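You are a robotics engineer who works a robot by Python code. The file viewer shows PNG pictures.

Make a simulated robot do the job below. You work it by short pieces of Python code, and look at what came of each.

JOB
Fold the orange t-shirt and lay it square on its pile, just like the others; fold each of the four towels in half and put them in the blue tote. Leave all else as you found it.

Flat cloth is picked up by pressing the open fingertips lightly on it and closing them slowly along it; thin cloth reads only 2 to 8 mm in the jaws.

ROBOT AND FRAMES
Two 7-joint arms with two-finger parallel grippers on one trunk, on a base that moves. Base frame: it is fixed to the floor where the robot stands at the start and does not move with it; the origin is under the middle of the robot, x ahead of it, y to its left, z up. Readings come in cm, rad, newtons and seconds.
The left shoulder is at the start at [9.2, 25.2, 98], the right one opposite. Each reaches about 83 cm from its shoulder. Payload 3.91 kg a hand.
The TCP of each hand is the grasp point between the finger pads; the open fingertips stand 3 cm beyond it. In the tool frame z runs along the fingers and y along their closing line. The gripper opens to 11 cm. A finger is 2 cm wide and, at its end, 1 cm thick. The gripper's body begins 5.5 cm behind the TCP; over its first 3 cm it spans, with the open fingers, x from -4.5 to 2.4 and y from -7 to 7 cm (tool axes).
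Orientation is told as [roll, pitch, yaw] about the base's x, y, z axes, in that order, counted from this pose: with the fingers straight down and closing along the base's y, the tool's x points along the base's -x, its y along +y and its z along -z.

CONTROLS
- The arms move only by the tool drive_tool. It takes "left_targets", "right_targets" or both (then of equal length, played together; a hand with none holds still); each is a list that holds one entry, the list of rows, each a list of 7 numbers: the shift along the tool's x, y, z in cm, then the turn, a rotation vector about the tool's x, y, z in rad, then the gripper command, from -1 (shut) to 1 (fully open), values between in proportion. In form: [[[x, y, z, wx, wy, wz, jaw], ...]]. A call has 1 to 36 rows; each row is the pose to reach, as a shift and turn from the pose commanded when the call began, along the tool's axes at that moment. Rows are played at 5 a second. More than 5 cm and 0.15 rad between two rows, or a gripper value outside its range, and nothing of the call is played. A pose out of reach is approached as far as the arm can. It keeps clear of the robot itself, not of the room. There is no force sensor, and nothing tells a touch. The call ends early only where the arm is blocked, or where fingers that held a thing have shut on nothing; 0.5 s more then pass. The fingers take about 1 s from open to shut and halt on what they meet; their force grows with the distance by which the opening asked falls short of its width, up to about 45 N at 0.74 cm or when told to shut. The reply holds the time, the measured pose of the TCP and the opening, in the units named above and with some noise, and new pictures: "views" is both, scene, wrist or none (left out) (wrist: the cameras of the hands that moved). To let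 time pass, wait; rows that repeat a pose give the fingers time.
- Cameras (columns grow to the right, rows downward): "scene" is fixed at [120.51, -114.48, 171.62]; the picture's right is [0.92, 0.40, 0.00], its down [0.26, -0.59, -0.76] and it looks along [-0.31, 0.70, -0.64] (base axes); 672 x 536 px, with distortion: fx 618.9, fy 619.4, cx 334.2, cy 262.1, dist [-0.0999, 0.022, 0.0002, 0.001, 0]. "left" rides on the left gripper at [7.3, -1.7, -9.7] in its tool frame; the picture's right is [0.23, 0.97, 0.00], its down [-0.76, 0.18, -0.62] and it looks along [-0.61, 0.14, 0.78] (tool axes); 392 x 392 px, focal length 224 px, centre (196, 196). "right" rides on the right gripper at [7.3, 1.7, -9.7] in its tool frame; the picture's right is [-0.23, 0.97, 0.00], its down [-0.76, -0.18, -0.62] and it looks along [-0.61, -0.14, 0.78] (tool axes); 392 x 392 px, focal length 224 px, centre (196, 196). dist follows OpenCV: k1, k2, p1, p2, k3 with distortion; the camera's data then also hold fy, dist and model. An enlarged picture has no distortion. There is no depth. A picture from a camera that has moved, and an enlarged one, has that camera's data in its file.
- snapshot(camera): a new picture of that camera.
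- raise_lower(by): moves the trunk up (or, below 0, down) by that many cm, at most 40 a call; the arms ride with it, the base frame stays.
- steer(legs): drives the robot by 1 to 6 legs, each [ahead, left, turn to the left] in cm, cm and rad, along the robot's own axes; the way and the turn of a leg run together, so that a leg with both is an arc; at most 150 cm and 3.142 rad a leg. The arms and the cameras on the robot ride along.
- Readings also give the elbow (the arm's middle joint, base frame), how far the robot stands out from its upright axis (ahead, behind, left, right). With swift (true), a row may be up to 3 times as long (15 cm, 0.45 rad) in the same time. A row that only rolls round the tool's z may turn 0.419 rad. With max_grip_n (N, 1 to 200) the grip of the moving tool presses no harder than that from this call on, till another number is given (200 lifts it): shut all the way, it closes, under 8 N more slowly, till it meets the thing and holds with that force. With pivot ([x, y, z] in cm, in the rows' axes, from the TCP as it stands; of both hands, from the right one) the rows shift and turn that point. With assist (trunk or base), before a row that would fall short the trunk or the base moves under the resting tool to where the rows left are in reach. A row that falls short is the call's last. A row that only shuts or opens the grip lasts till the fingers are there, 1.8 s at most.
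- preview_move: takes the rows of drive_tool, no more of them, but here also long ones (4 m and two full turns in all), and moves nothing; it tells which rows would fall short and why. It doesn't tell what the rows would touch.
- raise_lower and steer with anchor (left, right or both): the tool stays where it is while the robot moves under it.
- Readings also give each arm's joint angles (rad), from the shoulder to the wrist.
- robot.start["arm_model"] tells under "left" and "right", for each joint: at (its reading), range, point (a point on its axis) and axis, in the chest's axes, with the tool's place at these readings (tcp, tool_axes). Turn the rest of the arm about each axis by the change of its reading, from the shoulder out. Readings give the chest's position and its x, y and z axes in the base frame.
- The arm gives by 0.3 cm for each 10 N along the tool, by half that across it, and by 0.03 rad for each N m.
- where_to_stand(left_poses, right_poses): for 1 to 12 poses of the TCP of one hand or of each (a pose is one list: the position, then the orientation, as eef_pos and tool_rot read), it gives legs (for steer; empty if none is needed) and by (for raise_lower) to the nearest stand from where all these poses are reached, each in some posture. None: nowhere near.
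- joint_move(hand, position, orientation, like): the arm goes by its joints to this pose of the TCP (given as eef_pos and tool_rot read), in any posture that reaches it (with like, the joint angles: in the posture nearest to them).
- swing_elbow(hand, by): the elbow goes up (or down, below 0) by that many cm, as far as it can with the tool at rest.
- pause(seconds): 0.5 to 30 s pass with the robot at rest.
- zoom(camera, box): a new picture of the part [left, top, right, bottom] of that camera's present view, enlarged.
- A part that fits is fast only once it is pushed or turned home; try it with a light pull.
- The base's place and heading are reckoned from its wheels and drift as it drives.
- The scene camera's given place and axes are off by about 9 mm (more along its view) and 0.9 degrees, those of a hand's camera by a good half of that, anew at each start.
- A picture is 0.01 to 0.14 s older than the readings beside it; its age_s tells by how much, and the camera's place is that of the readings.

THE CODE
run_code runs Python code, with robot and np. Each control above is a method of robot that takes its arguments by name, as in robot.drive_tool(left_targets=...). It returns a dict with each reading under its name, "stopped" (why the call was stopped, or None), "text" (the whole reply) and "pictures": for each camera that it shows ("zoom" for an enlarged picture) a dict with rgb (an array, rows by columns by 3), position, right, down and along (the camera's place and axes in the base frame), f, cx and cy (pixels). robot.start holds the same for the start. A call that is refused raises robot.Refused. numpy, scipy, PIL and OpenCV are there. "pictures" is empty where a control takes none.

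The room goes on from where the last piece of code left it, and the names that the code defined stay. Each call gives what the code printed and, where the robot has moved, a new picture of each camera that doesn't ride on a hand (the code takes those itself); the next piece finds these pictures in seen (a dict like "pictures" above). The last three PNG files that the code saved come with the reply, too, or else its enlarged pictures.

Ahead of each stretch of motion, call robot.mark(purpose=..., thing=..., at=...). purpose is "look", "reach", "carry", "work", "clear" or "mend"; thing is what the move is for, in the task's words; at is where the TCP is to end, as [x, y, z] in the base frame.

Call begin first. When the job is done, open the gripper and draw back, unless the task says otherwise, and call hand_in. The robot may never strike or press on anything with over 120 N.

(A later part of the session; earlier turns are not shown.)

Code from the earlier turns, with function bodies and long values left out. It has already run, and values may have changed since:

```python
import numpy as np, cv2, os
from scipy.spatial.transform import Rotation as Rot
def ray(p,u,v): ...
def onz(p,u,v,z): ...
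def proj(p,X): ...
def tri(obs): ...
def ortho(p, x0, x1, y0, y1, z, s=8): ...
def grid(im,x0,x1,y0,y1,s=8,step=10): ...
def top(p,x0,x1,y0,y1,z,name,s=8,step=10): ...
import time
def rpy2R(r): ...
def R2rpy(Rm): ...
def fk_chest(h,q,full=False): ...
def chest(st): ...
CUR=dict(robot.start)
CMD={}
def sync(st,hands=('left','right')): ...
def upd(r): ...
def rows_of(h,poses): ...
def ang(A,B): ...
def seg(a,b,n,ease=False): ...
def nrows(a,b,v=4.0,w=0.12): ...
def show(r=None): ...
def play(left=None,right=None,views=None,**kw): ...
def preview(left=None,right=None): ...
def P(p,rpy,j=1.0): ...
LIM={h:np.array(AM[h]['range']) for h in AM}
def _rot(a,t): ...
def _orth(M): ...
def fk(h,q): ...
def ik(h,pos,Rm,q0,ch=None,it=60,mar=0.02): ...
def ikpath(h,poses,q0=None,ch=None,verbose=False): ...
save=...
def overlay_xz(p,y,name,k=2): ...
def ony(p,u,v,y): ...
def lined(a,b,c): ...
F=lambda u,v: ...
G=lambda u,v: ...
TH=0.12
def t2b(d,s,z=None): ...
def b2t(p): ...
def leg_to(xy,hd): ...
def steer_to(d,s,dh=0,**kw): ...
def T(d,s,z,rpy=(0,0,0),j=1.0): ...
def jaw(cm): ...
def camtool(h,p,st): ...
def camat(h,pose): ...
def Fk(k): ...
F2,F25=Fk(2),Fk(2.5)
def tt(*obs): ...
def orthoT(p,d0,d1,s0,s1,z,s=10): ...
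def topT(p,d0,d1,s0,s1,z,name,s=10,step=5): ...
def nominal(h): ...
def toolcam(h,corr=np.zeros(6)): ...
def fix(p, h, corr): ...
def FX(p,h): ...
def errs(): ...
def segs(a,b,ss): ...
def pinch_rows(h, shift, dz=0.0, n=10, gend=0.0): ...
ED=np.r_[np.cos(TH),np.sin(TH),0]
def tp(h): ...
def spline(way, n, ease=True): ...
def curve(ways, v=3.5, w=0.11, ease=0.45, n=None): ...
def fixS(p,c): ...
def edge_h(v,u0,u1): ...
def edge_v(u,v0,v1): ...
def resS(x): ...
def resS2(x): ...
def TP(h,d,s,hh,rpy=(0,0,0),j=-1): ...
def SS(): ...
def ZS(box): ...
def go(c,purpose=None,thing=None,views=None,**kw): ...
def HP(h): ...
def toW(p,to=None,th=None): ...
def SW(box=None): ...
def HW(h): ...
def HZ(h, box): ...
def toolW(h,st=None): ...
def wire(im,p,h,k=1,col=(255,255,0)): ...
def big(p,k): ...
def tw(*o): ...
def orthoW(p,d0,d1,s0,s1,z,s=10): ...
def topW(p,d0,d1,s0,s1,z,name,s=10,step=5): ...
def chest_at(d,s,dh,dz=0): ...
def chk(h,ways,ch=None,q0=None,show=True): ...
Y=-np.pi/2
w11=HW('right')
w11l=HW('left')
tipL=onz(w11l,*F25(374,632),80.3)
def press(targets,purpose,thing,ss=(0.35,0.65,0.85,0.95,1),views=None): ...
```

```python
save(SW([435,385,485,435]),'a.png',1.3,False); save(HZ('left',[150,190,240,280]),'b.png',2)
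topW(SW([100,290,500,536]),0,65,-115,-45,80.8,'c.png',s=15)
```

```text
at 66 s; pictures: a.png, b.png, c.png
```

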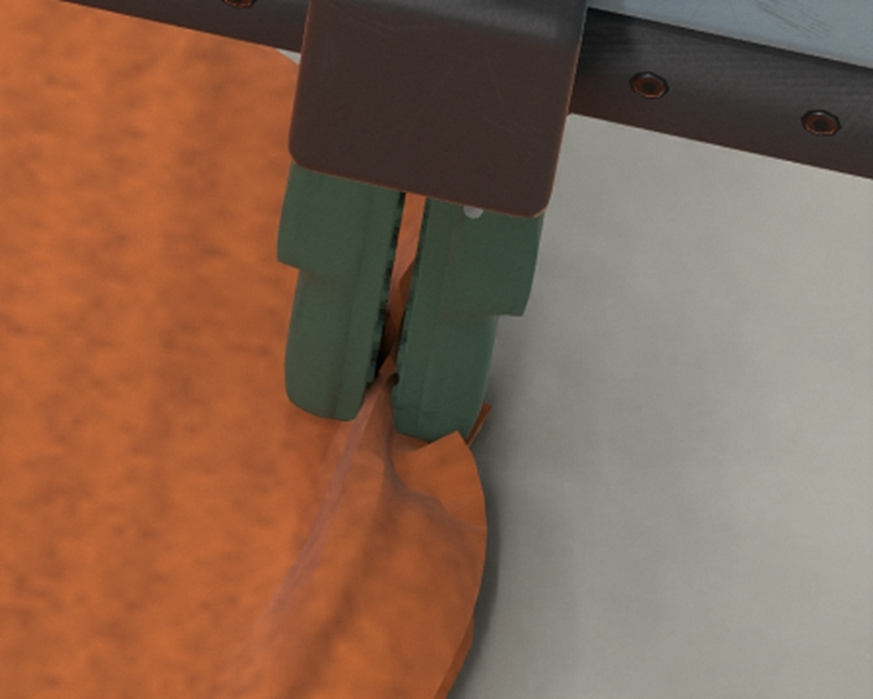

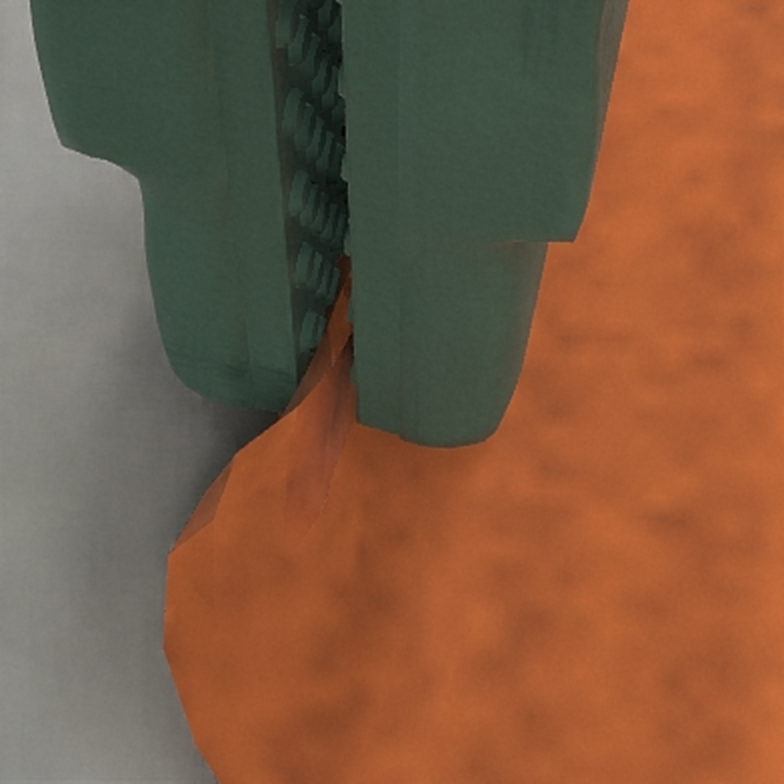

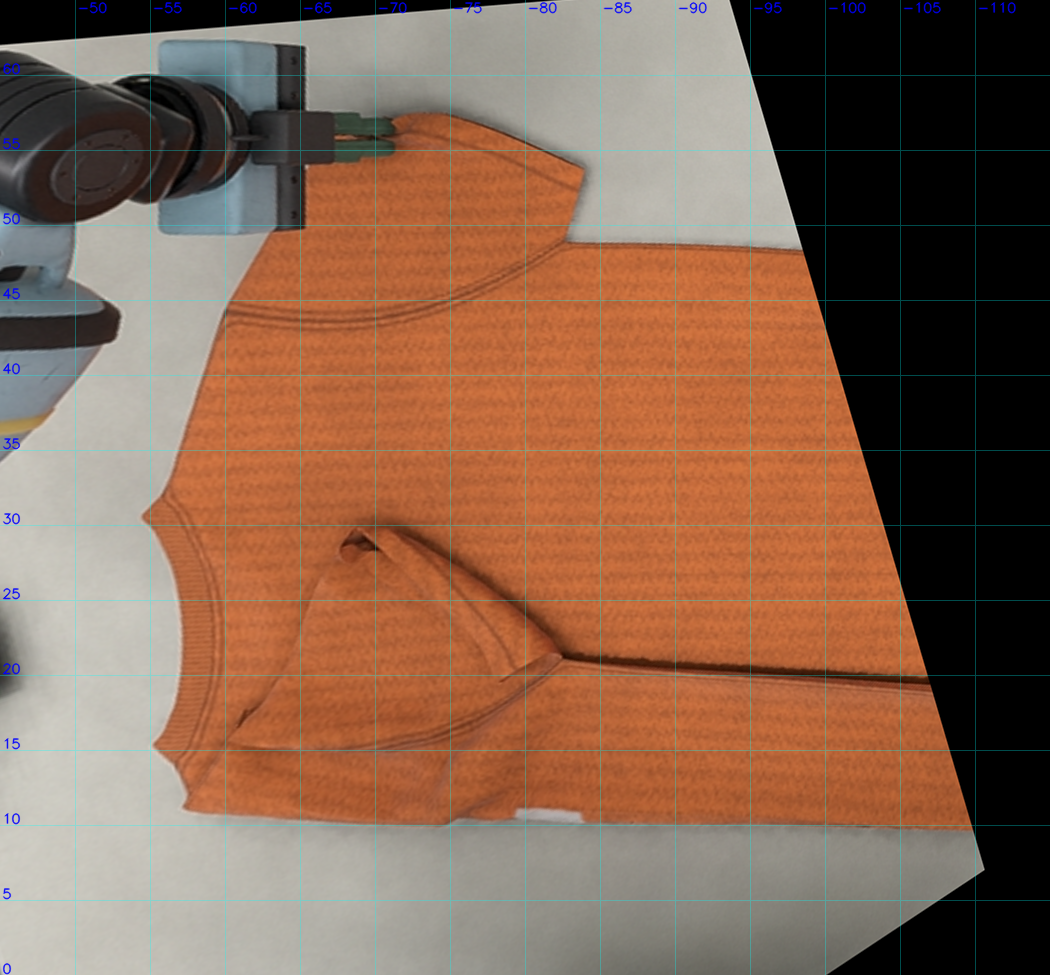

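```python
print(tp('left'),tp('right'))
wl=[TP('left',53.3,-70.1,4.5,(0,0,Y)),TP('left',46.5,-70.1,11.5,(0.05,0,Y)),TP('left',37.5,-70.1,16,(0.15,0,Y))]
wr=[TP('right',42.7,-122.3,2.3,(0,0,Y)),TP('right',40.5,-122.3,4.3,(0.08,0,Y)),TP('right',37.7,-122.3,5.3,(0.2,0,Y))]
c=curve({'left':wl,'right':wr},v=2.8,ease=0.5)
r=go(c,'work','orange t-shirt')
save(HW('right'),'a.png',2); save(SW([150,280,500,536]),'c.png',1.5,False)
for stand in((-27,-86,0.1),(-26,-88,0.05)):
    ch=chest_at(*stand)
    chk('left',[CMD['left'],TP('left',22,-70.1,3,(0.65,0,Y)),TP('left',15,-70.1,3,(0.6,0,Y))],ch)
    chk('right',[CMD['right'],TP('right',34,-122.3,2.3,(0.7,0,Y)),TP('right',27,-122.3,2.3,(0.7,0,Y))],ch)
```

```text
[ 55.6 -70.1  83. ] [  43.5 -122.3   83.3]
{'left': [-0.07, 0.07, 0.05, 0.27], 'right': [0.01, -0.0, 0.06, 0.54]}
left [ 37.05 -70.1   99.12] q [ 2.4   0.26 -1.64  1.1   1.69 -1.57 -0.82] err 0.00 elb [  9.96 -51.45 113.82]
left [ 20.18 -70.1   85.54] q [ 2.29  0.62 -1.9   2.29  0.83 -1.36  0.16] err 0.00 elb [  5.6  -40.48 108.79]
left [ 13.31 -70.1   85.63] q [ 2.29  0.63 -1.89  2.49  0.87 -1.48  0.29] err 0.03 elb [  5.48 -40.32 108.84]
right [  37.1  -122.3    88.64] q [ 2.47  1.01 -2.01  1.49 -1.49  1.26 -1.02] err 0.00 elb [   5.44 -135.    110.9 ]
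right [  32.07 -122.3    84.99] q [ 2.4   1.35 -2.05  2.04 -2.24  0.9  -0.51] err 0.00 elb [  -3.56 -141.12  106.72]
right [  25.07 -122.3    84.99] q [ 2.4   1.54 -2.05  2.28 -2.33  0.99 -0.49] err 0.00 elb [  -9.4  -142.97  105.16]
left [ 37.05 -70.1   99.12] q [ 2.42  0.42 -1.65  1.27  1.69 -1.58 -0.77] err 0.00 elb [ 10.99 -50.16 113.88]
left [ 20.18 -70.1   85.54] q [ 2.27  0.77 -1.9   2.39  0.8  -1.39  0.14] err 0.00 elb [  5.9  -40.23 107.92]
left [ 13.31 -70.1   85.63] q [ 2.26  0.73 -1.86  2.49  0.94 -1.51  0.22] err 3.34 elb [  6.7  -41.17 107.99]
right [  37.1  -122.3    88.64] q [ 2.46  0.91 -1.99  1.5  -1.48  1.25 -0.97] err 0.00 elb [   6.21 -136.46  111.34]
right [  32.07 -122.3    84.99] q [ 2.39  1.24 -2.05  2.06 -2.27  0.92 -0.42] err 0.00 elb [  -1.91 -142.72  107.48]
right [  25.07 -122.3    84.99] q [ 2.39  1.41 -2.05  2.31 -2.36  1.02 -0.37] err 0.00 elb [  -7.2  -144.84  106.12]
at 69 s; pictures: scene, a.png, c.png
```

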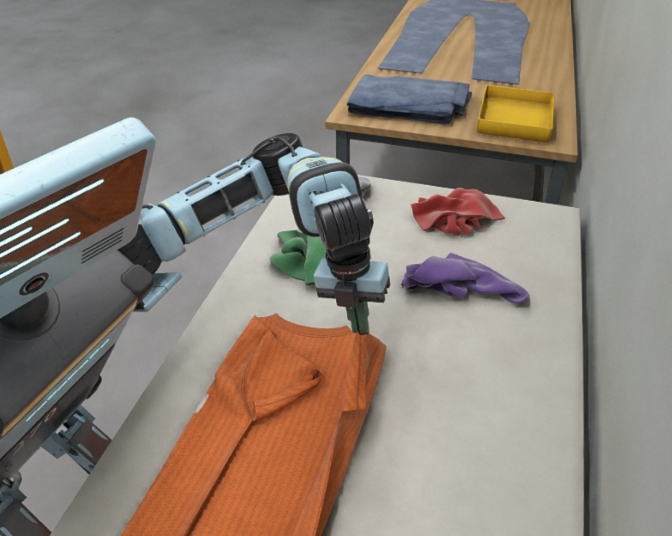

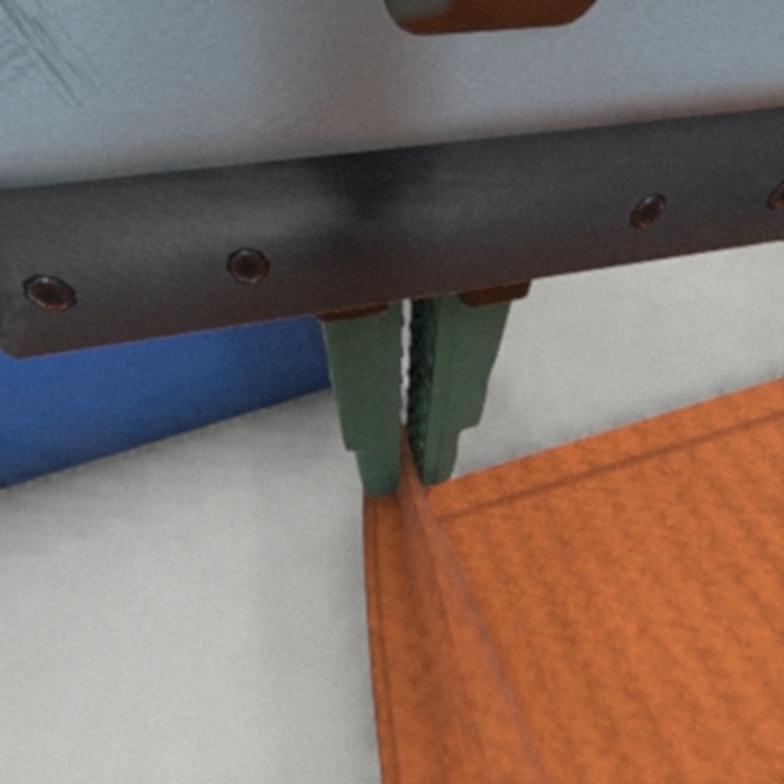

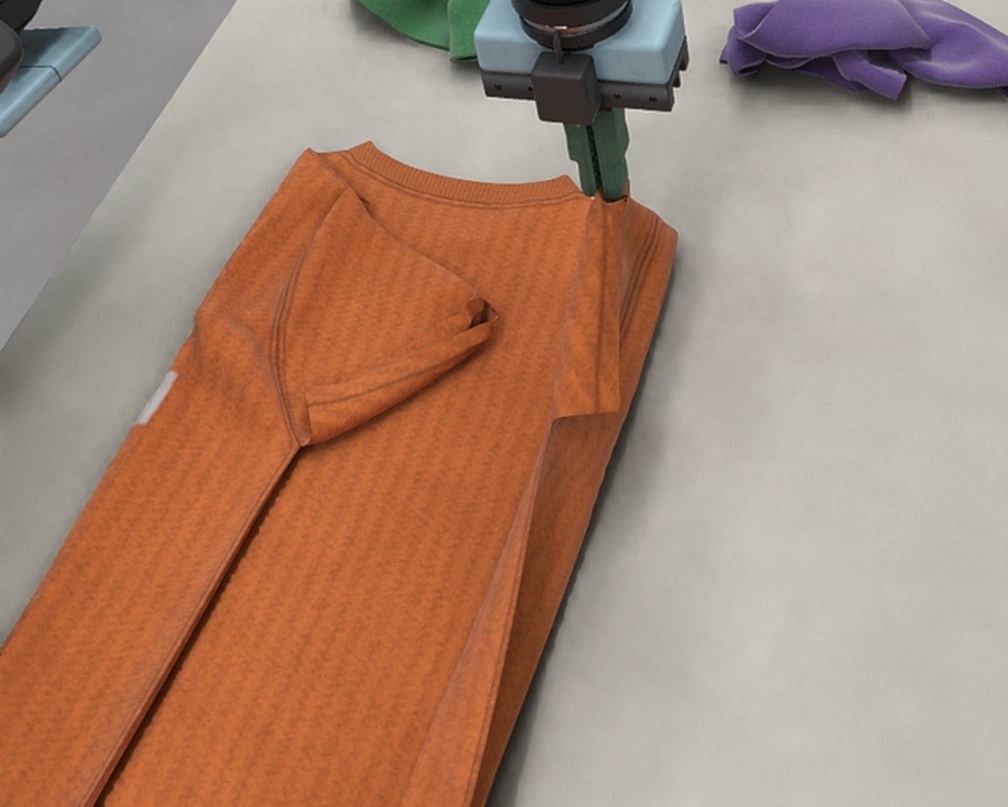

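```python
robot.mark(purpose='work',thing='orange t-shirt',at=list(map(float,CMD['left'][0])))
r=steer_to(-27,-87,0.08,anchor='both'); print(tp('left'),tp('right'),errs())
wl=[TP('left',30.5,-70.1,12.5,(0.35,0,Y)),TP('left',25,-70.1,7.2,(0.55,0,Y)),TP('left',22.4,-70.1,3.4,(0.65,0,Y))]
wr=[TP('right',35.6,-122.3,4.8,(0.4,0,Y)),TP('right',34.2,-122.3,3.6,(0.6,0,Y)),TP('right',33.8,-122.3,2.4,(0.7,0,Y))]
c=curve({'left':wl,'right':wr},v=2.8,ease=0.5)
r=go(c,'work','orange t-shirt')
w12=HW('right');save(w12,'a.png',2); z12=SW([100,290,500,536]); topW(z12,0,65,-115,-45,80.8,'b.png',s=15); save(z12,'c.png',1.5,False)
```

```text
base in table frame [-26.36 -86.91] 0.07200000000000001
[ 37.15 -70.42  99.17] [  36.93 -122.61   88.62] {'left': [0.0, 0.0, 0.0, 0.27], 'right': [0.0, 0.0, 0.0, 0.54]}
{'left': [-0.08, 0.07, 0.0, 0.24], 'right': [0.03, 0.02, 0.04, 0.34]}
at 75 s; pictures: scene, a.png, b.png, c.png
```

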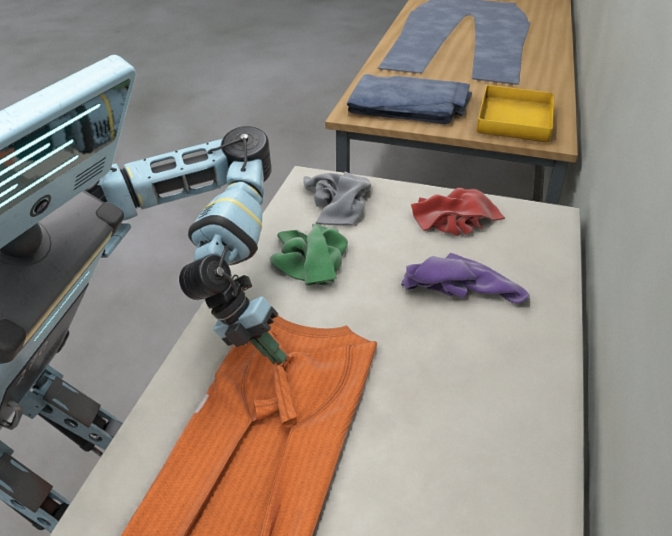

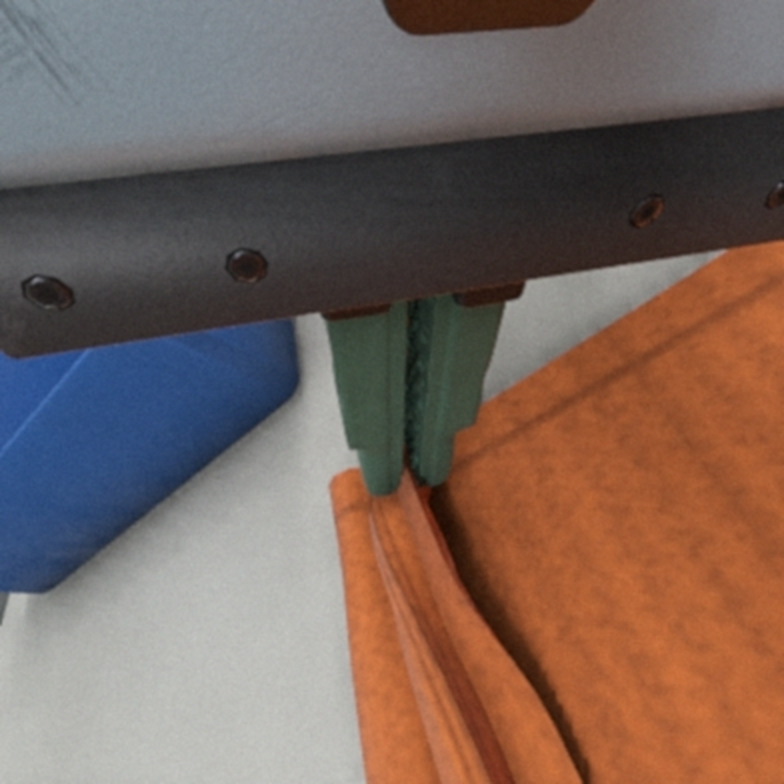

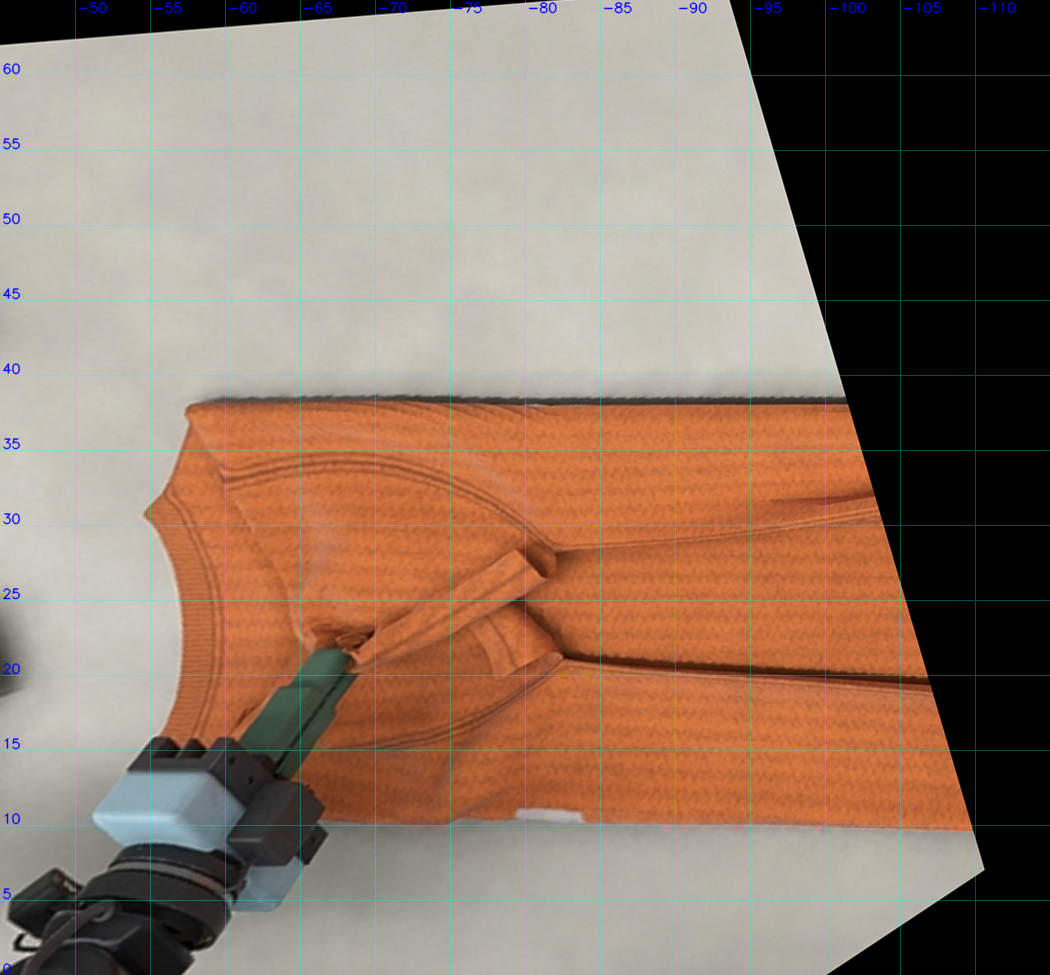

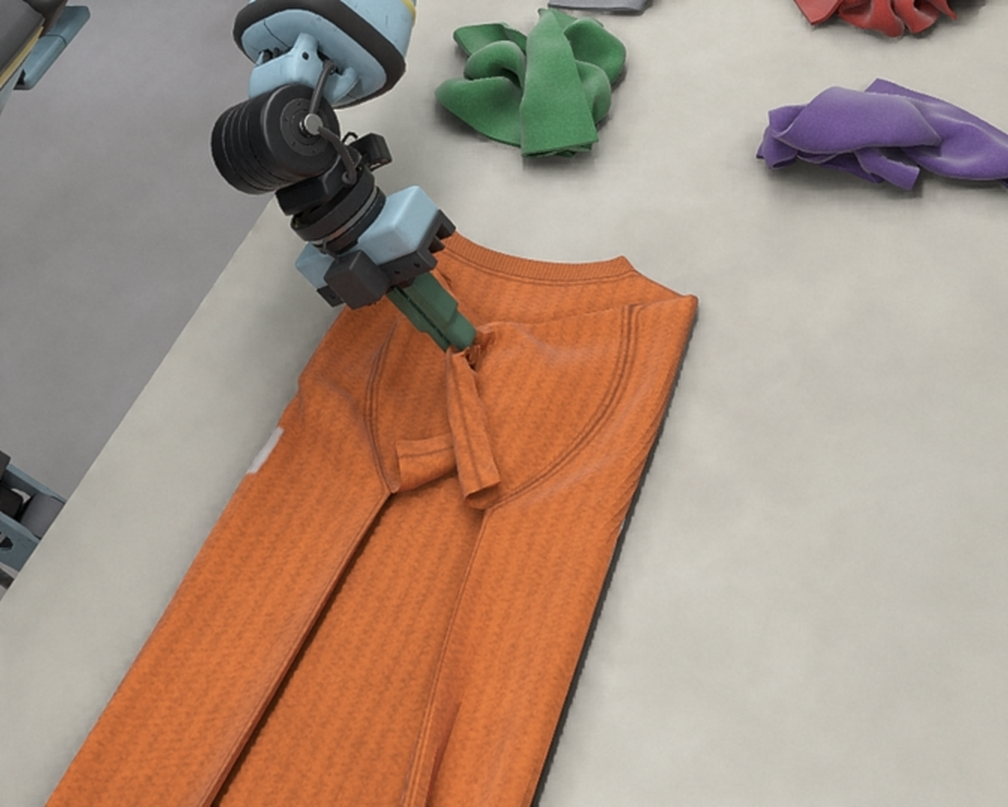

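```python
print([onz(w12,*F2(u,v),81) for u,v in((331,482),(366,783))])
wl=[TP('left',22.0,-70.1,3.3,(0.6,0,Y),jaw(1.6)),TP('left',19.5,-70.1,2.9,(0.35,0,Y),jaw(2.5)),TP('left',16.5,-70.1,3.0,(0.15,0,Y),jaw(2.5)),TP('left',14.5,-69.5,9,(0,0,Y),jaw(3))]
wr=[TP('right',33.4,-122.3,2.4,(0.62,0,Y),jaw(1.6)),TP('right',30.7,-122.3,1.9,(0.35,0,Y),jaw(2.5)),TP('right',27,-122.3,1.8,(0.15,0,Y),jaw(2.5)),TP('right',25,-117,11,(0,0,Y),jaw(3))]
c=curve({'left':wl,'right':wr},v=2.8,w=0.09,ease=0.3)
r=go(c,'clear','orange t-shirt')
w13=HW('right');save(w13,'a.png',2.5); z13=SW([100,290,500,536]); topW(z13,0,65,-115,-45,80.8,'b.png',s=15); save(z13,'c.png',1.5,False)
```

```text
[array([  38.42, -124.41,   81.  ]), array([  39.01, -114.9 ,   81.  ])]
{'left': [-0.06, 0.08, 0.04, 3.06], 'right': [-0.03, -0.01, 0.03, 3.06]}
at 78 s; pictures: scene, a.png, b.png, c.png
```

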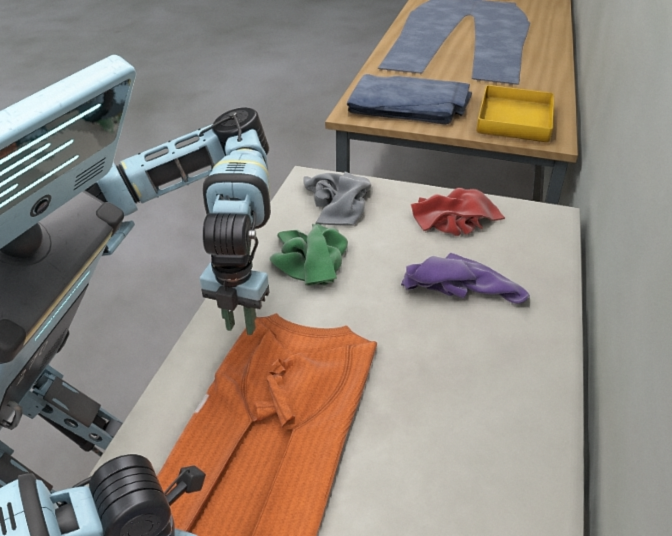

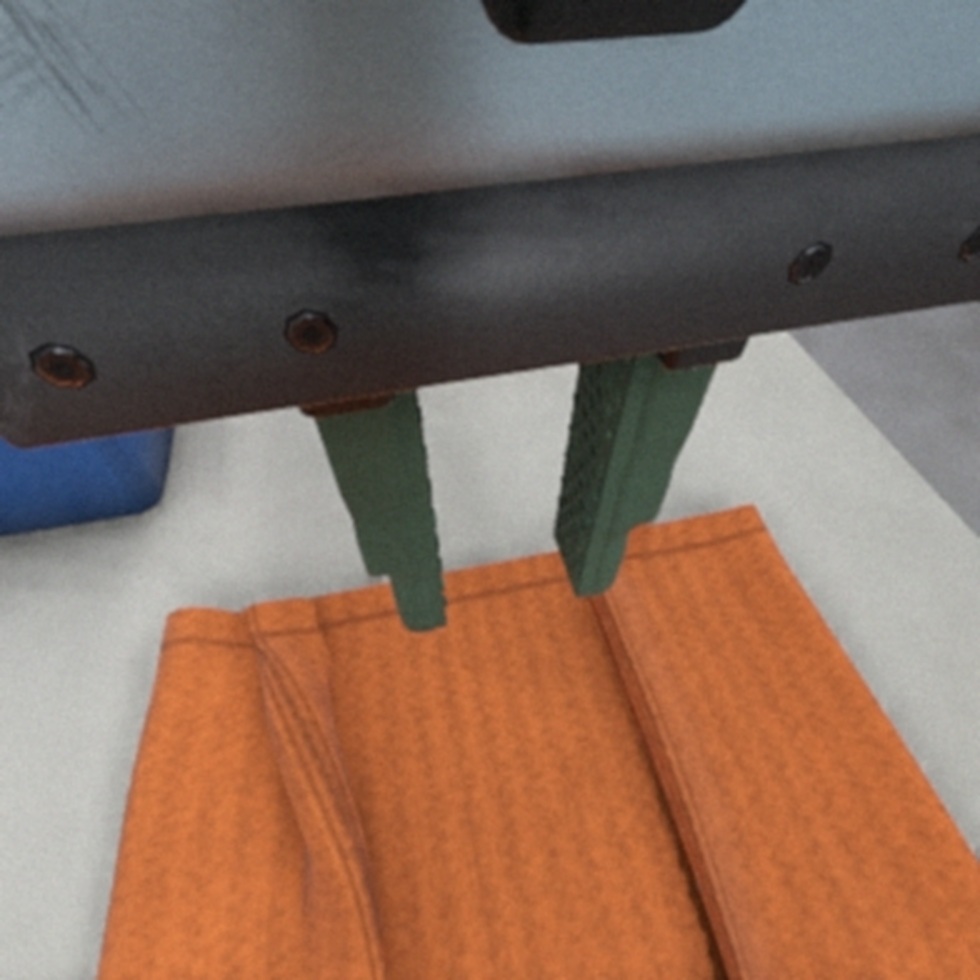

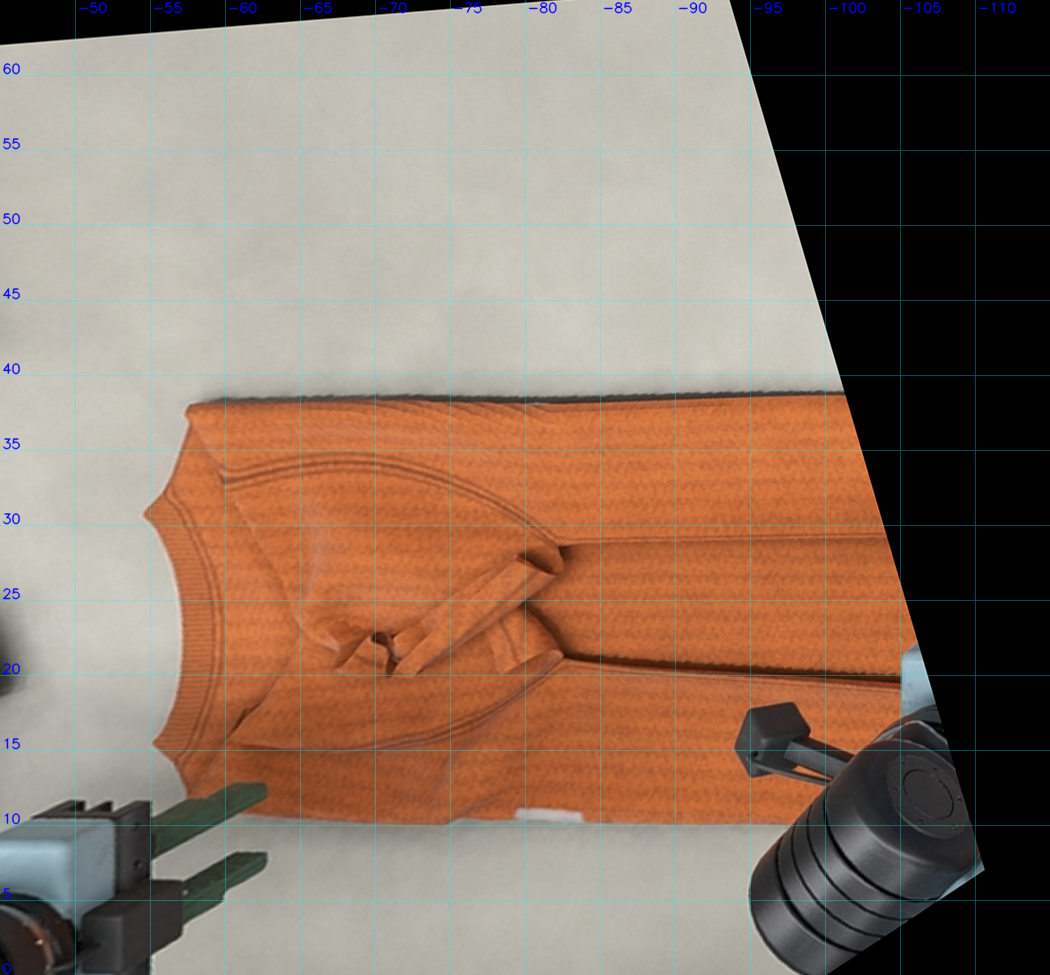

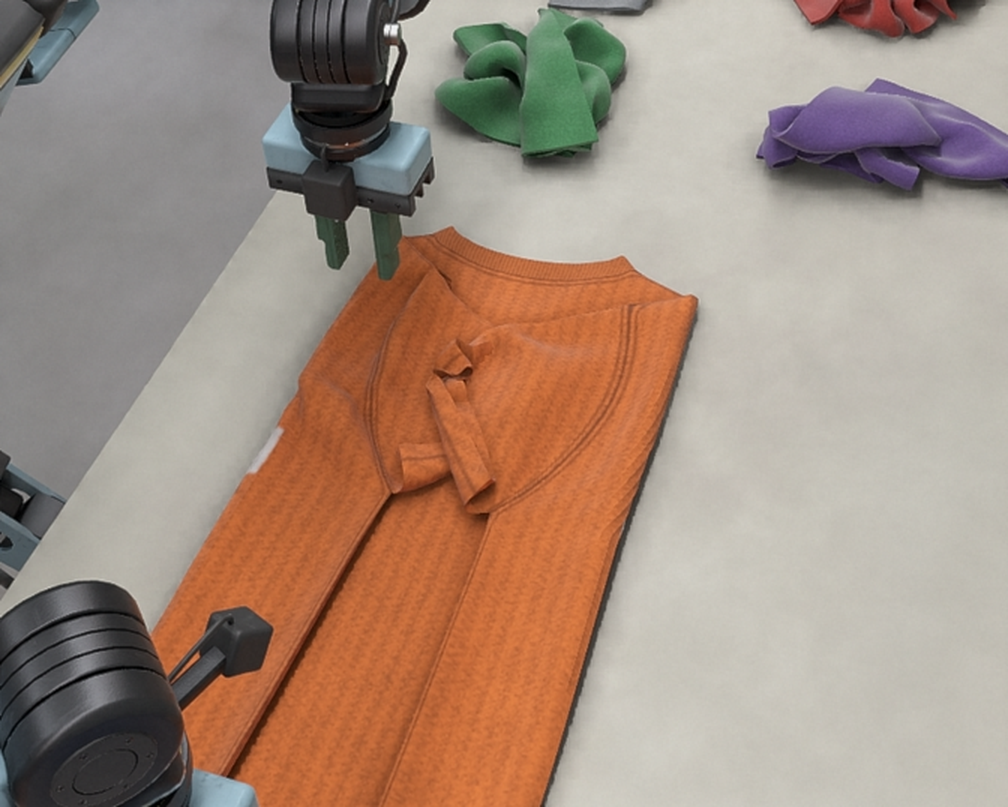

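```python
print('hem corners',[onz(w13,*F25(u,v),81) for u,v in((166,612),(754,504),(100,979),(979,855))],'tote',onz(w13,*F25(150,512),80.1),'edge',onz(w13,*F25(790,335),80),onz(w13,*F25(979,542),80))
def chest_model(d,s,dh,z):
    pit=0.643-0.0099*(z-99.2); x=7.6-0.145*(z-99.2)
    Rz=Rot.from_euler('z',TH+dh).as_matrix()
    return np.r_[t2b(d,s),0]+Rz@[x,0,0]+[0,0,z],Rz@Rot.from_euler('y',pit).as_matrix()
def segd(a,b,c,d):
    t=np.linspace(0,1,12)[:,None]; A=a+(b-a)*t; B=c+(d-c)*t
    return np.linalg.norm(A[:,None]-B[None],axis=2).min()
def skel(h,q,ch):
    p,Rm,pts,axs=fk(h,q); cp,cR=ch; W=lambda x:cR@x+cp
    return [(W(pts[3]),W(pts[5]),6.5),(W(pts[5]),W(p-8*Rm[:,2]),5),(W(p-7*Rm[:,2]+5*Rm[:,1]),W(p-7*Rm[:,2]-5*Rm[:,1]),3.5),(W(p-12*Rm[:,2]),W(p+Rm@[8,0,-10.5]),2.5),(W(p-6*Rm[:,2]),W(p+2*Rm[:,2]),1.5)]
def clear2(ql,qr,ch):
    return min(segd(a,b,c,d)-r1-r2 for a,b,r1 in skel('left',ql,ch) for c,d,r2 in skel('right',qr,ch))
QN={'left':np.array([2.4,0.6,-1.75,1.5,1.7,-1.55,0.7]),'right':np.array([2.4,0.5,-1.8,1.5,-1.35,1.5,-2.3])}
def test2(states,ch,q0=None,verbose=True):
    q=dict(q0 or QN); tot=0; mc=99; mm=9
    for i,(l,r_) in enumerate(states):
        n=1 if i==0 else max(nrows(states[i-1][0],l,8,0.3),nrows(states[i-1][1],r_,8,0.3))
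        L_=[l] if i==0 else seg(states[i-1][0],l,n); R_=[r_] if i==0 else seg(states[i-1][1],r_,n)
        w=0;cl=99
        for a,b in zip(L_,R_):
            for h,p in(('left',a),('right',b)):
                q[h],e,an,el=ik(h,p[0],p[1],q[h],ch,it=50 if i==0 else 20); w=max(w,e+20*an)
                mm=min(mm,q[h][3]-0.45,LIM[h][3,1]-q[h][3],2.007-abs(q[h][5]))
            cl=min(cl,clear2(q['left'],q['right'],ch))
        tot=max(tot,w); mc=min(mc,cl)
        if verbose: print(i,'err %.2f clear %.1f'%(w,cl),q['left'],q['right'])
    return tot,mc,mm,q
def pair(dl,dr,s,hh,rpy=(0,0,0),j=-1): return (TP('left',dl,s,hh,rpy,j),TP('right',dr,s,hh,rpy,j))
t0=time.time()
for z in(106.7,114):
  for d,s,dh in((-24,-120,0.3),(-24,-126,0.4),(-22,-128,0.5),(-22,-135,0.6),(-20,-130,0.7),(-24,-116,0.1)):
    print(z,d,s,dh,np.round(test2([pair(11.3,37.2,-122,0),pair(11.3,37.2,-108,19)],chest_model(d,s,dh,z),verbose=False)[:3],2))
print(time.time()-t0)
```

```text
hem corners [array([  38.18, -124.26,   81.  ]), array([   9.76, -123.91,   81.  ]), array([  38.6 , -111.83,   81.  ]), array([   9.94, -108.5 ,   81.  ])] tote [  40.16 -130.99   80.1 ] edge [  -1.01 -137.39   80.  ] [  -0.9  -119.79   80.  ]
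106.7 -24 -120 0.3 [0.   9.38 0.35]
106.7 -24 -126 0.4 [0.   9.87 0.33]
106.7 -22 -128 0.5 [ 0.   10.4   0.36]
106.7 -22 -135 0.6 [ 0.   10.4   0.34]
106.7 -20 -130 0.7 [ 0.   10.4   0.35]
106.7 -24 -116 0.1 [0.   6.39 0.27]
114 -24 -120 0.3 [0.   9.59 0.44]
114 -24 -126 0.4 [ 0.   10.04  0.44]
114 -22 -128 0.5 [ 0.   10.4   0.47]
114 -22 -135 0.6 [ 0.   10.4   0.45]
114 -20 -130 0.7 [ 0.   10.4   0.38]
114 -24 -116 0.1 [0.   6.68 0.34]
0.2860116958618164
at 78 s; pictures: none, as the robot has not moved
```

```python
states=[pair(11.5,36.5,-121,0),pair(11.5,36.5,-108,16),pair(11.5,36.5,-91,27),pair(11.5,36.5,-74,16),pair(11.5,36.5,-60,0.5)]
out=[]
for z in(106.7,114,120):
  for d in(-16,-20,-24):
    for s in range(-118,-84,4):
      for dh in(0,0.2,0.4,0.6,0.8):
        e,cl,mm,q=test2(states,chest_model(d,s,dh,z),verbose=False); out.append((round(e,2),round(cl,1),round(mm,2),z,d,s,dh))
out.sort(key=lambda x:(x[0]>0.05,x[0] if x[0]>0.05 else -min(x[1]/20,x[2])))
for o in out[:25]: print([float(x) for x in o])
```

```text
[11.26, 8.2, -0.4, 120.0, -16.0, -114.0, 0.8]
[12.1, 8.0, -0.4, 106.7, -16.0, -118.0, 0.8]
[12.92, 9.2, -0.14, 114.0, -16.0, -110.0, 0.6]
[13.01, 8.3, -0.07, 120.0, -16.0, -102.0, 0.4]
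[13.43, 8.0, -0.4, 114.0, -16.0, -118.0, 0.8]
[13.76, 7.9, -0.2, 114.0, -20.0, -110.0, 0.6]
[13.86, 8.3, -0.02, 114.0, -16.0, -106.0, 0.4]
[13.99, 8.0, -0.1, 120.0, -16.0, -110.0, 0.8]
[14.28, 7.3, -0.07, 106.7, -16.0, -106.0, 0.4]
[14.36, 8.0, -0.15, 114.0, -16.0, -114.0, 0.8]
[14.69, 7.7, -0.2, 120.0, -20.0, -114.0, 0.8]
[14.76, 7.7, -0.28, 114.0, -20.0, -118.0, 0.8]
[14.79, 7.6, -0.13, 106.7, -20.0, -118.0, 0.8]
[14.82, 6.9, -0.35, 120.0, -20.0, -110.0, 0.6]
[14.86, 8.0, -0.39, 106.7, -16.0, -114.0, 0.8]
[14.95, 7.9, -0.4, 120.0, -16.0, -118.0, 0.8]
[15.04, 7.4, 0.02, 114.0, -16.0, -94.0, 0.2]
[15.07, 9.5, -0.2, 120.0, -16.0, -110.0, 0.6]
[15.12, 9.2, -0.16, 106.7, -16.0, -110.0, 0.6]
[15.18, 7.1, -0.34, 114.0, -20.0, -106.0, 0.6]
[15.26, 6.9, -0.2, 114.0, -24.0, -110.0, 0.6]
[15.6, 8.7, -0.1, 106.7, -16.0, -114.0, 0.6]
[15.79, 8.6, -0.08, 120.0, -16.0, -106.0, 0.4]
[15.94, 7.2, -0.15, 106.7, -24.0, -118.0, 0.8]
[16.09, 6.5, -0.34, 114.0, -24.0, -106.0, 0.6]
at 78 s; pictures: none, as the robot has not moved
```

```python
# stage 1 from -121 to -106, stage 3 shifted back by the slide
for slide in(32,):
  states=[pair(11.5,36.5,-121,0),pair(11.5,36.5,-106,19),pair(11.5,36.5,-60-slide,0.5)]
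  out=[]
  for z in(106.7,114,120):
    for d in(-19,-22,-25):
      for s in range(-130,-100,3):
        for dh in(0.1,0.25,0.4,0.55):
          e,cl,mm,q=test2(states,chest_model(d,s,dh,z),verbose=False); out.append((round(e,2),round(cl,1),round(mm,2),z,d,s,dh))
  out.sort(key=lambda x:(x[0]>0.05,x[0] if x[0]>0.05 else -min(x[1]/25,x[2])))
  for o in out[:14]: print(slide,[float(x) for x in o])
  print([[float(x) for x in o] for o in out if o[3]==106.7][:6])
# lay-down on the pile: left far, right near, yaw -pi ; roll>0 with yaw -pi means fingers point to -s
print(b2t(TP('left',0,0,0,(0.6,0,-np.pi))[0]))
Qp={'left':np.array([2.4,0.6,-1.75,1.2,1.7,-1.55,-2.0]),'right':np.array([2.4,0.5,-1.8,1.9,-1.35,1.5,0.8])}
out=[]
states=[pair(30.7,7.7,-175,40,(0.7,0,-np.pi)),pair(30.7,7.7,-170,32,(0.7,0,-np.pi)),pair(30.7,7.7,-147,6,(0.7,0,-np.pi)),pair(30.7,7.7,-139,7,(0.5,0,-np.pi))]
for z in(106.7,114,120,125):
  for d in(-22,-26,-30):
    for s in range(-160,-120,5):
      for dh in(-0.3,-0.5,-0.7,-0.9):
        e,cl,mm,q=test2(states,chest_model(d,s,dh,z),Qp,verbose=False); out.append((round(e,2),round(cl,1),round(mm,2),z,d,s,dh))
out.sort(key=lambda x:(x[0]>0.05,x[0] if x[0]>0.05 else -min(x[1]/25,x[2])))
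for o in out[:20]: print([float(x) for x in o])
```

```text
32 [0.0, 9.5, 0.37, 114.0, -19.0, -121.0, 0.55]
32 [0.0, 9.5, 0.37, 114.0, -19.0, -118.0, 0.55]
32 [0.0, 9.5, 0.36, 106.7, -19.0, -124.0, 0.55]
32 [0.0, 9.5, 0.36, 106.7, -19.0, -121.0, 0.55]
32 [0.0, 9.5, 0.36, 106.7, -22.0, -115.0, 0.4]
32 [0.0, 9.5, 0.36, 120.0, -19.0, -118.0, 0.55]
32 [0.0, 9.5, 0.35, 106.7, -22.0, -121.0, 0.55]
32 [0.0, 9.5, 0.35, 114.0, -22.0, -115.0, 0.4]
32 [0.0, 8.9, 0.35, 114.0, -22.0, -109.0, 0.25]
32 [0.0, 9.5, 0.35, 120.0, -19.0, -115.0, 0.4]
32 [0.0, 9.5, 0.34, 120.0, -19.0, -112.0, 0.4]
32 [0.0, 9.5, 0.33, 114.0, -19.0, -115.0, 0.4]
32 [0.0, 9.5, 0.33, 120.0, -19.0, -109.0, 0.25]
32 [0.0, 8.9, 0.31, 106.7, -25.0, -115.0, 0.4]
[[0.0, 9.5, 0.36, 106.7, -19.0, -124.0, 0.55], [0.0, 9.5, 0.36, 106.7, -19.0, -121.0, 0.55], [0.0, 9.5, 0.36, 106.7, -22.0, -115.0, 0.4], [0.0, 9.5, 0.35, 106.7, -22.0, -121.0, 0.55], [0.0, 8.9, 0.31, 106.7, -25.0, -115.0, 0.4], [0.0, 9.5, 0.3, 106.7, -22.0, -118.0, 0.4]]
[-0.    1.69 82.63]
[0.0, 7.5, 0.26, 125.0, -22.0, -125.0, -0.7]
[0.0, 7.5, 0.2, 120.0, -22.0, -125.0, -0.7]
[0.0, 7.5, 0.16, 125.0, -22.0, -130.0, -0.5]
[0.0, 7.5, 0.06, 120.0, -22.0, -130.0, -0.5]
[0.0, 6.7, -0.01, 125.0, -22.0, -135.0, -0.3]
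[0.0, 7.5, -0.03, 114.0, -22.0, -125.0, -0.7]
[0.0, 7.0, -0.11, 125.0, -26.0, -125.0, -0.7]
[0.11, 7.5, 0.02, 125.0, -22.0, -140.0, -0.3]
[0.47, 6.5, -0.08, 120.0, -22.0, -135.0, -0.3]
[0.57, 6.6, 0.02, 125.0, -26.0, -140.0, -0.3]
[0.6, 7.2, -0.17, 114.0, -22.0, -130.0, -0.5]
[0.72, 7.5, 0.02, 120.0, -22.0, -140.0, -0.3]
[0.74, 7.5, 0.02, 125.0, -22.0, -135.0, -0.5]
[0.92, 6.3, 0.02, 120.0, -26.0, -140.0, -0.3]
[1.21, 7.5, 0.02, 125.0, -22.0, -130.0, -0.7]
[1.55, 7.5, 0.02, 120.0, -22.0, -135.0, -0.5]
[1.66, 7.5, 0.02, 125.0, -26.0, -135.0, -0.5]
[1.72, 7.5, 0.02, 125.0, -22.0, -125.0, -0.9]
[1.83, 4.0, -0.2, 125.0, -30.0, -140.0, -0.3]
[2.19, 7.5, 0.02, 120.0, -22.0, -130.0, -0.7]
at 78 s; pictures: none, as the robot has not moved
```

```python
robot.mark(purpose='reach',thing='orange t-shirt',at=list(map(float,t2b(11.7,-121.5,88))))
r=steer_to(-22,-116,0.4,anchor='right'); print(tp('left'),tp('right'))
c=curve({'left':[TP('left',11.9,-121,6,(0,0,0),jaw(4.2))],'right':[TP('right',36,-121,6,(0,0,0),jaw(4.2))]},v=4,w=0.13,ease=0.25)
print(test2([(CMD['left'],CMD['right']),(c['left'][-1],c['right'][-1])],chest(CUR),{h:np.array(CUR[h+'_joint angles']) for h in c})[:3])
r=go(c,'reach','orange t-shirt'); show()
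w14=HW('right');w14l=HW('left');save(w14,'a.png',2.5);save(w14l,'b.png',2.5)
```

```text
base in table frame [ -22.19 -115.72] 0.393
[ 11.06 -86.03  92.14] [  24.96 -116.8    94.46]
0 err 0.00 clear 18.4 [ 2.42  0.7  -1.7   2.13  1.77 -1.5  -0.24] [ 2.56  0.82 -1.8   2.12 -1.29  1.49  0.08]
1 err 0.00 clear 7.5 [ 2.43 -0.34 -1.68  1.62  1.84 -1.35  1.52] [ 2.37  0.9  -1.79  1.82 -1.44  1.5  -1.85]
(np.float64(0.0006370001747450823), np.float64(7.497199400793999), np.float64(0.38333329343726597))
NOT MOVED: left hand would fall short: row 12, 13 (row 12: the arm would meet the robot's body; short by 2.3 cm and 0.087 rad; the last pose is in reach with the trunk moved by 10.0 cm; with assist the robot looks for a place from which the rows are in reach)
Traceback (most recent call last):
  File "code48", line 6, in <module>
    r=go(c,'reach','orange t-shirt'); show()
  File "code27", line 7, in go
    print('NOT MOVED:',r['text']); raise RuntimeError('short')
                                   ^^^^^^^^^^^^^^^^^^^^^^^^^^^
RuntimeError: short
at 84 s; pictures: scene
```

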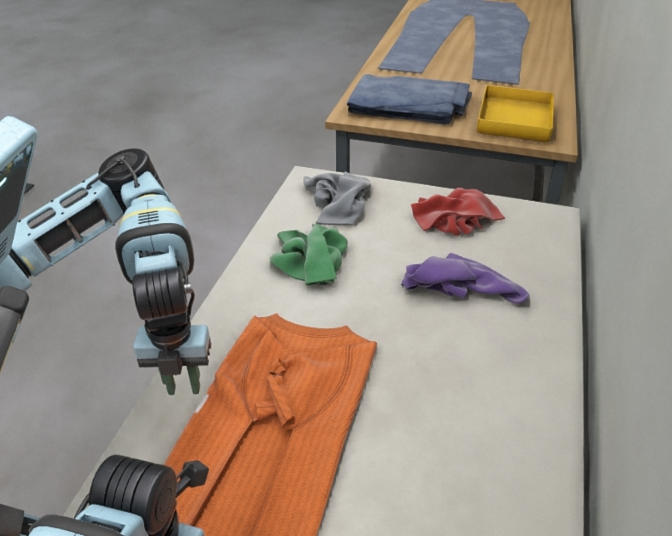

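```python
print(test2([pair(11.9,36,-121,0),pair(11.9,36,-106,19),pair(11.9,36,-92,0.5)],chest_model(-22.2,-115.7,0.393,119))[:3])
r=robot.raise_lower(by=12,anchor='both'); upd(r); sync(r); print(r['chest position'],r['chest axes'],r['stopped'],r['trunk travel left (down, up)'])
c=curve({'left':[TP('left',11.9,-121,6,(0,0,0),jaw(4.2))],'right':[TP('right',36,-121,6,(0,0,0),jaw(4.2))]},v=4,w=0.13,ease=0.25)
r=go(c,'reach','orange t-shirt'); show()
w14=HW('right');w14l=HW('left');save(w14,'a.png',2.5);save(w14l,'b.png',2.5)
```

```text
0 err 0.00 clear 8.6 [ 1.66 -0.32 -1.78  1.48  1.24 -1.45  1.46] [ 2.01  0.77 -2.05  1.65 -1.62  1.09 -1.86]
1 err 0.00 clear 8.6 [ 2.04  0.12 -1.5   1.94  1.62 -1.63  1.43] [ 2.26  0.43 -1.85  1.42 -1.33  1.43 -1.8 ]
2 err 0.00 clear 7.5 [ 1.77  0.5  -1.78  1.95  1.24 -1.36  1.12] [ 1.84 -0.17 -1.9   0.52 -1.4   1.27 -2.06]
(np.float64(0.0018407786546871022), np.float64(7.48905278283587), np.float64(0.07175497115868984))
[43.07, -94.62, 118.48] [[0.8038, 0.4549, -0.3834], [-0.4926, 0.8703, 0.0], [0.3336, 0.1888, 0.9236]] None [-43.8, 7.7]
{'left': [0.03, -0.03, 0.09, 4.08], 'right': [0.01, 0.02, 0.07, 4.25]}
left [ 74.63 -97.43  89.24] [-0.    0.    0.12] gap 4.08 err [ 0.03 -0.02  0.09] q [ 1.74 -0.31 -1.69  1.52  1.37 -1.51  1.46] elb [ 64.71 -68.3  110.8 ]
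right [ 98.53 -94.5   89.47] [-0.   -0.    0.12] gap 4.25 err [0.   0.02 0.07] q [ 2.13  0.77 -2.1   1.67 -1.49  1.15 -1.89] elb [  89.89 -121.5   120.7 ]
t 90.4 base [40.12, -96.25, 0.513] chest [43.07, -94.65, 118.61] stopped None
at 90 s; pictures: scene, a.png, b.png
```

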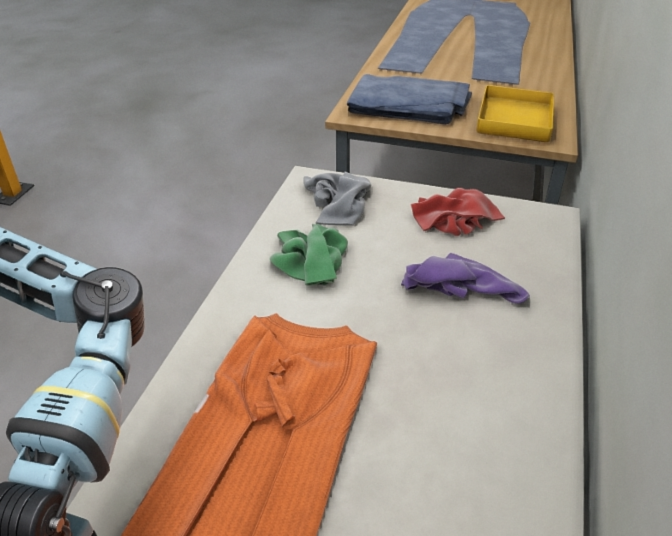

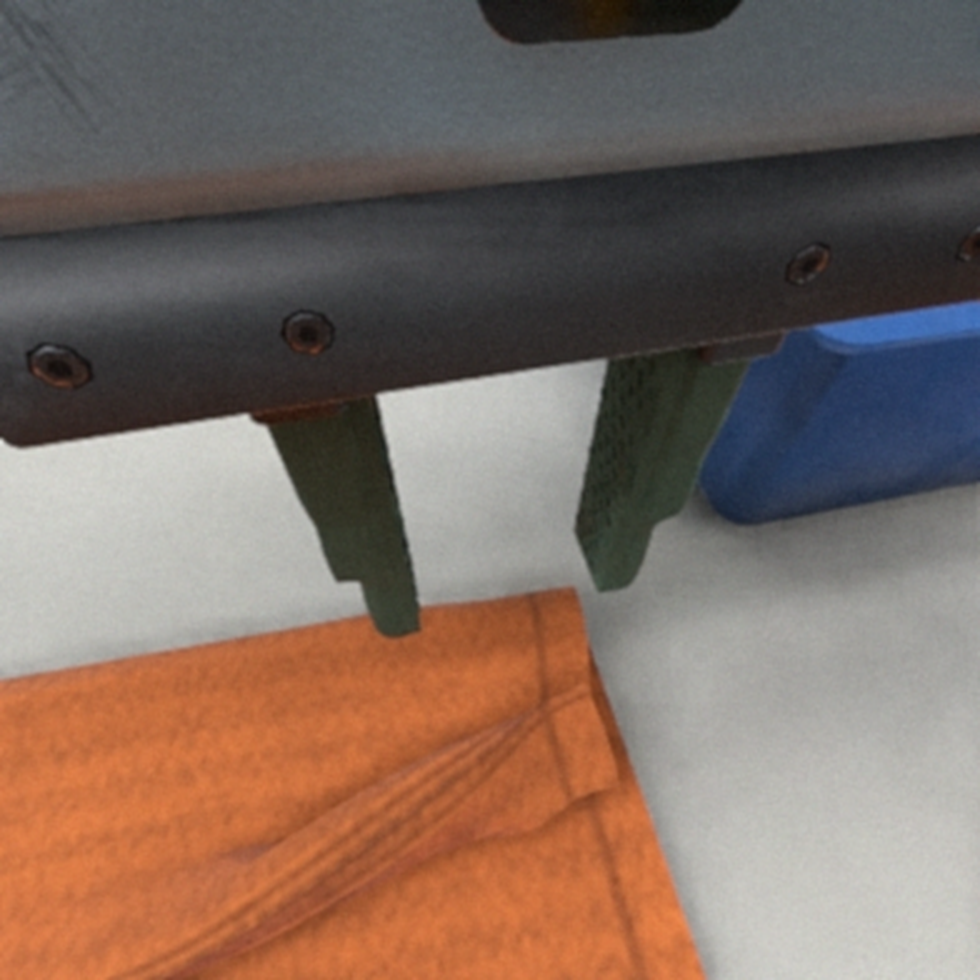

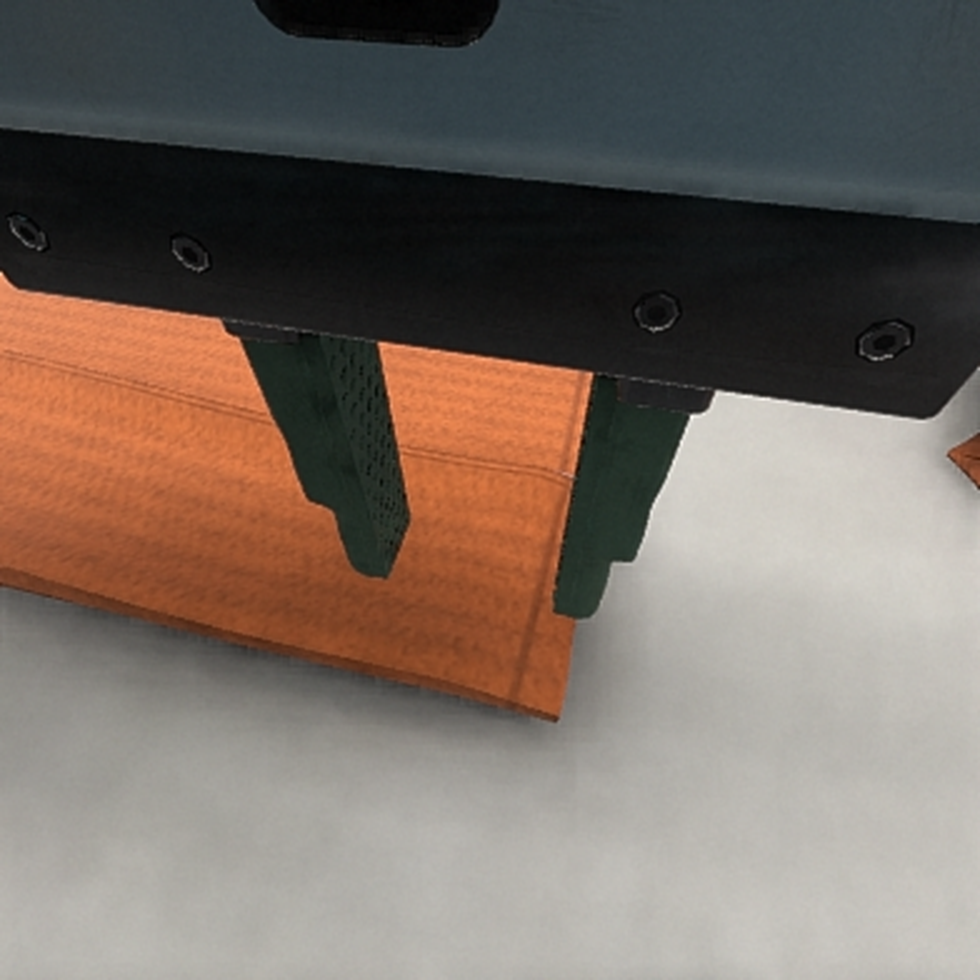

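```python
def chest_model(d,s,dh,z):
    zs=[80,99.2,106.9,118.5,126.2]
    pit=np.interp(z,zs,[0.75,0.643,0.567,0.393,0.2]); x=np.interp(z,zs,[8,7.6,6.5,3.4,0.5])
    Rz=Rot.from_euler('z',TH+dh).as_matrix()
    return np.r_[t2b(d,s),0]+Rz@[x,0,0]+[0,0,z],Rz@Rot.from_euler('y',pit).as_matrix()
print('far',onz(w14,*F25(577,588),81.2),onz(w14,*F25(704,979),80.5),onz(w14,*F25(0,682),81.2),'tote',onz(w14,*F25(740,522),80.1))
print('near',onz(w14l,*F25(558,720),80.8),onz(w14l,*F25(574,622),81.2),onz(w14l,*F25(0,583),80.8),'pile tip',onz(w14l,*F25(947,455),80.3))
```

```text
far [  37.8 -124.2   81.2] [  27.17 -123.95   80.5 ] [  38.75 -105.48   81.2 ] tote [  39.72 -132.01   80.1 ]
near [  10.  -123.9   80.8] [  13.1  -123.94   81.2 ] [  10.29 -103.91   80.8 ] pile tip [  24.93 -138.9    80.3 ]
at 90 s; pictures: none, as the robot has not moved
```

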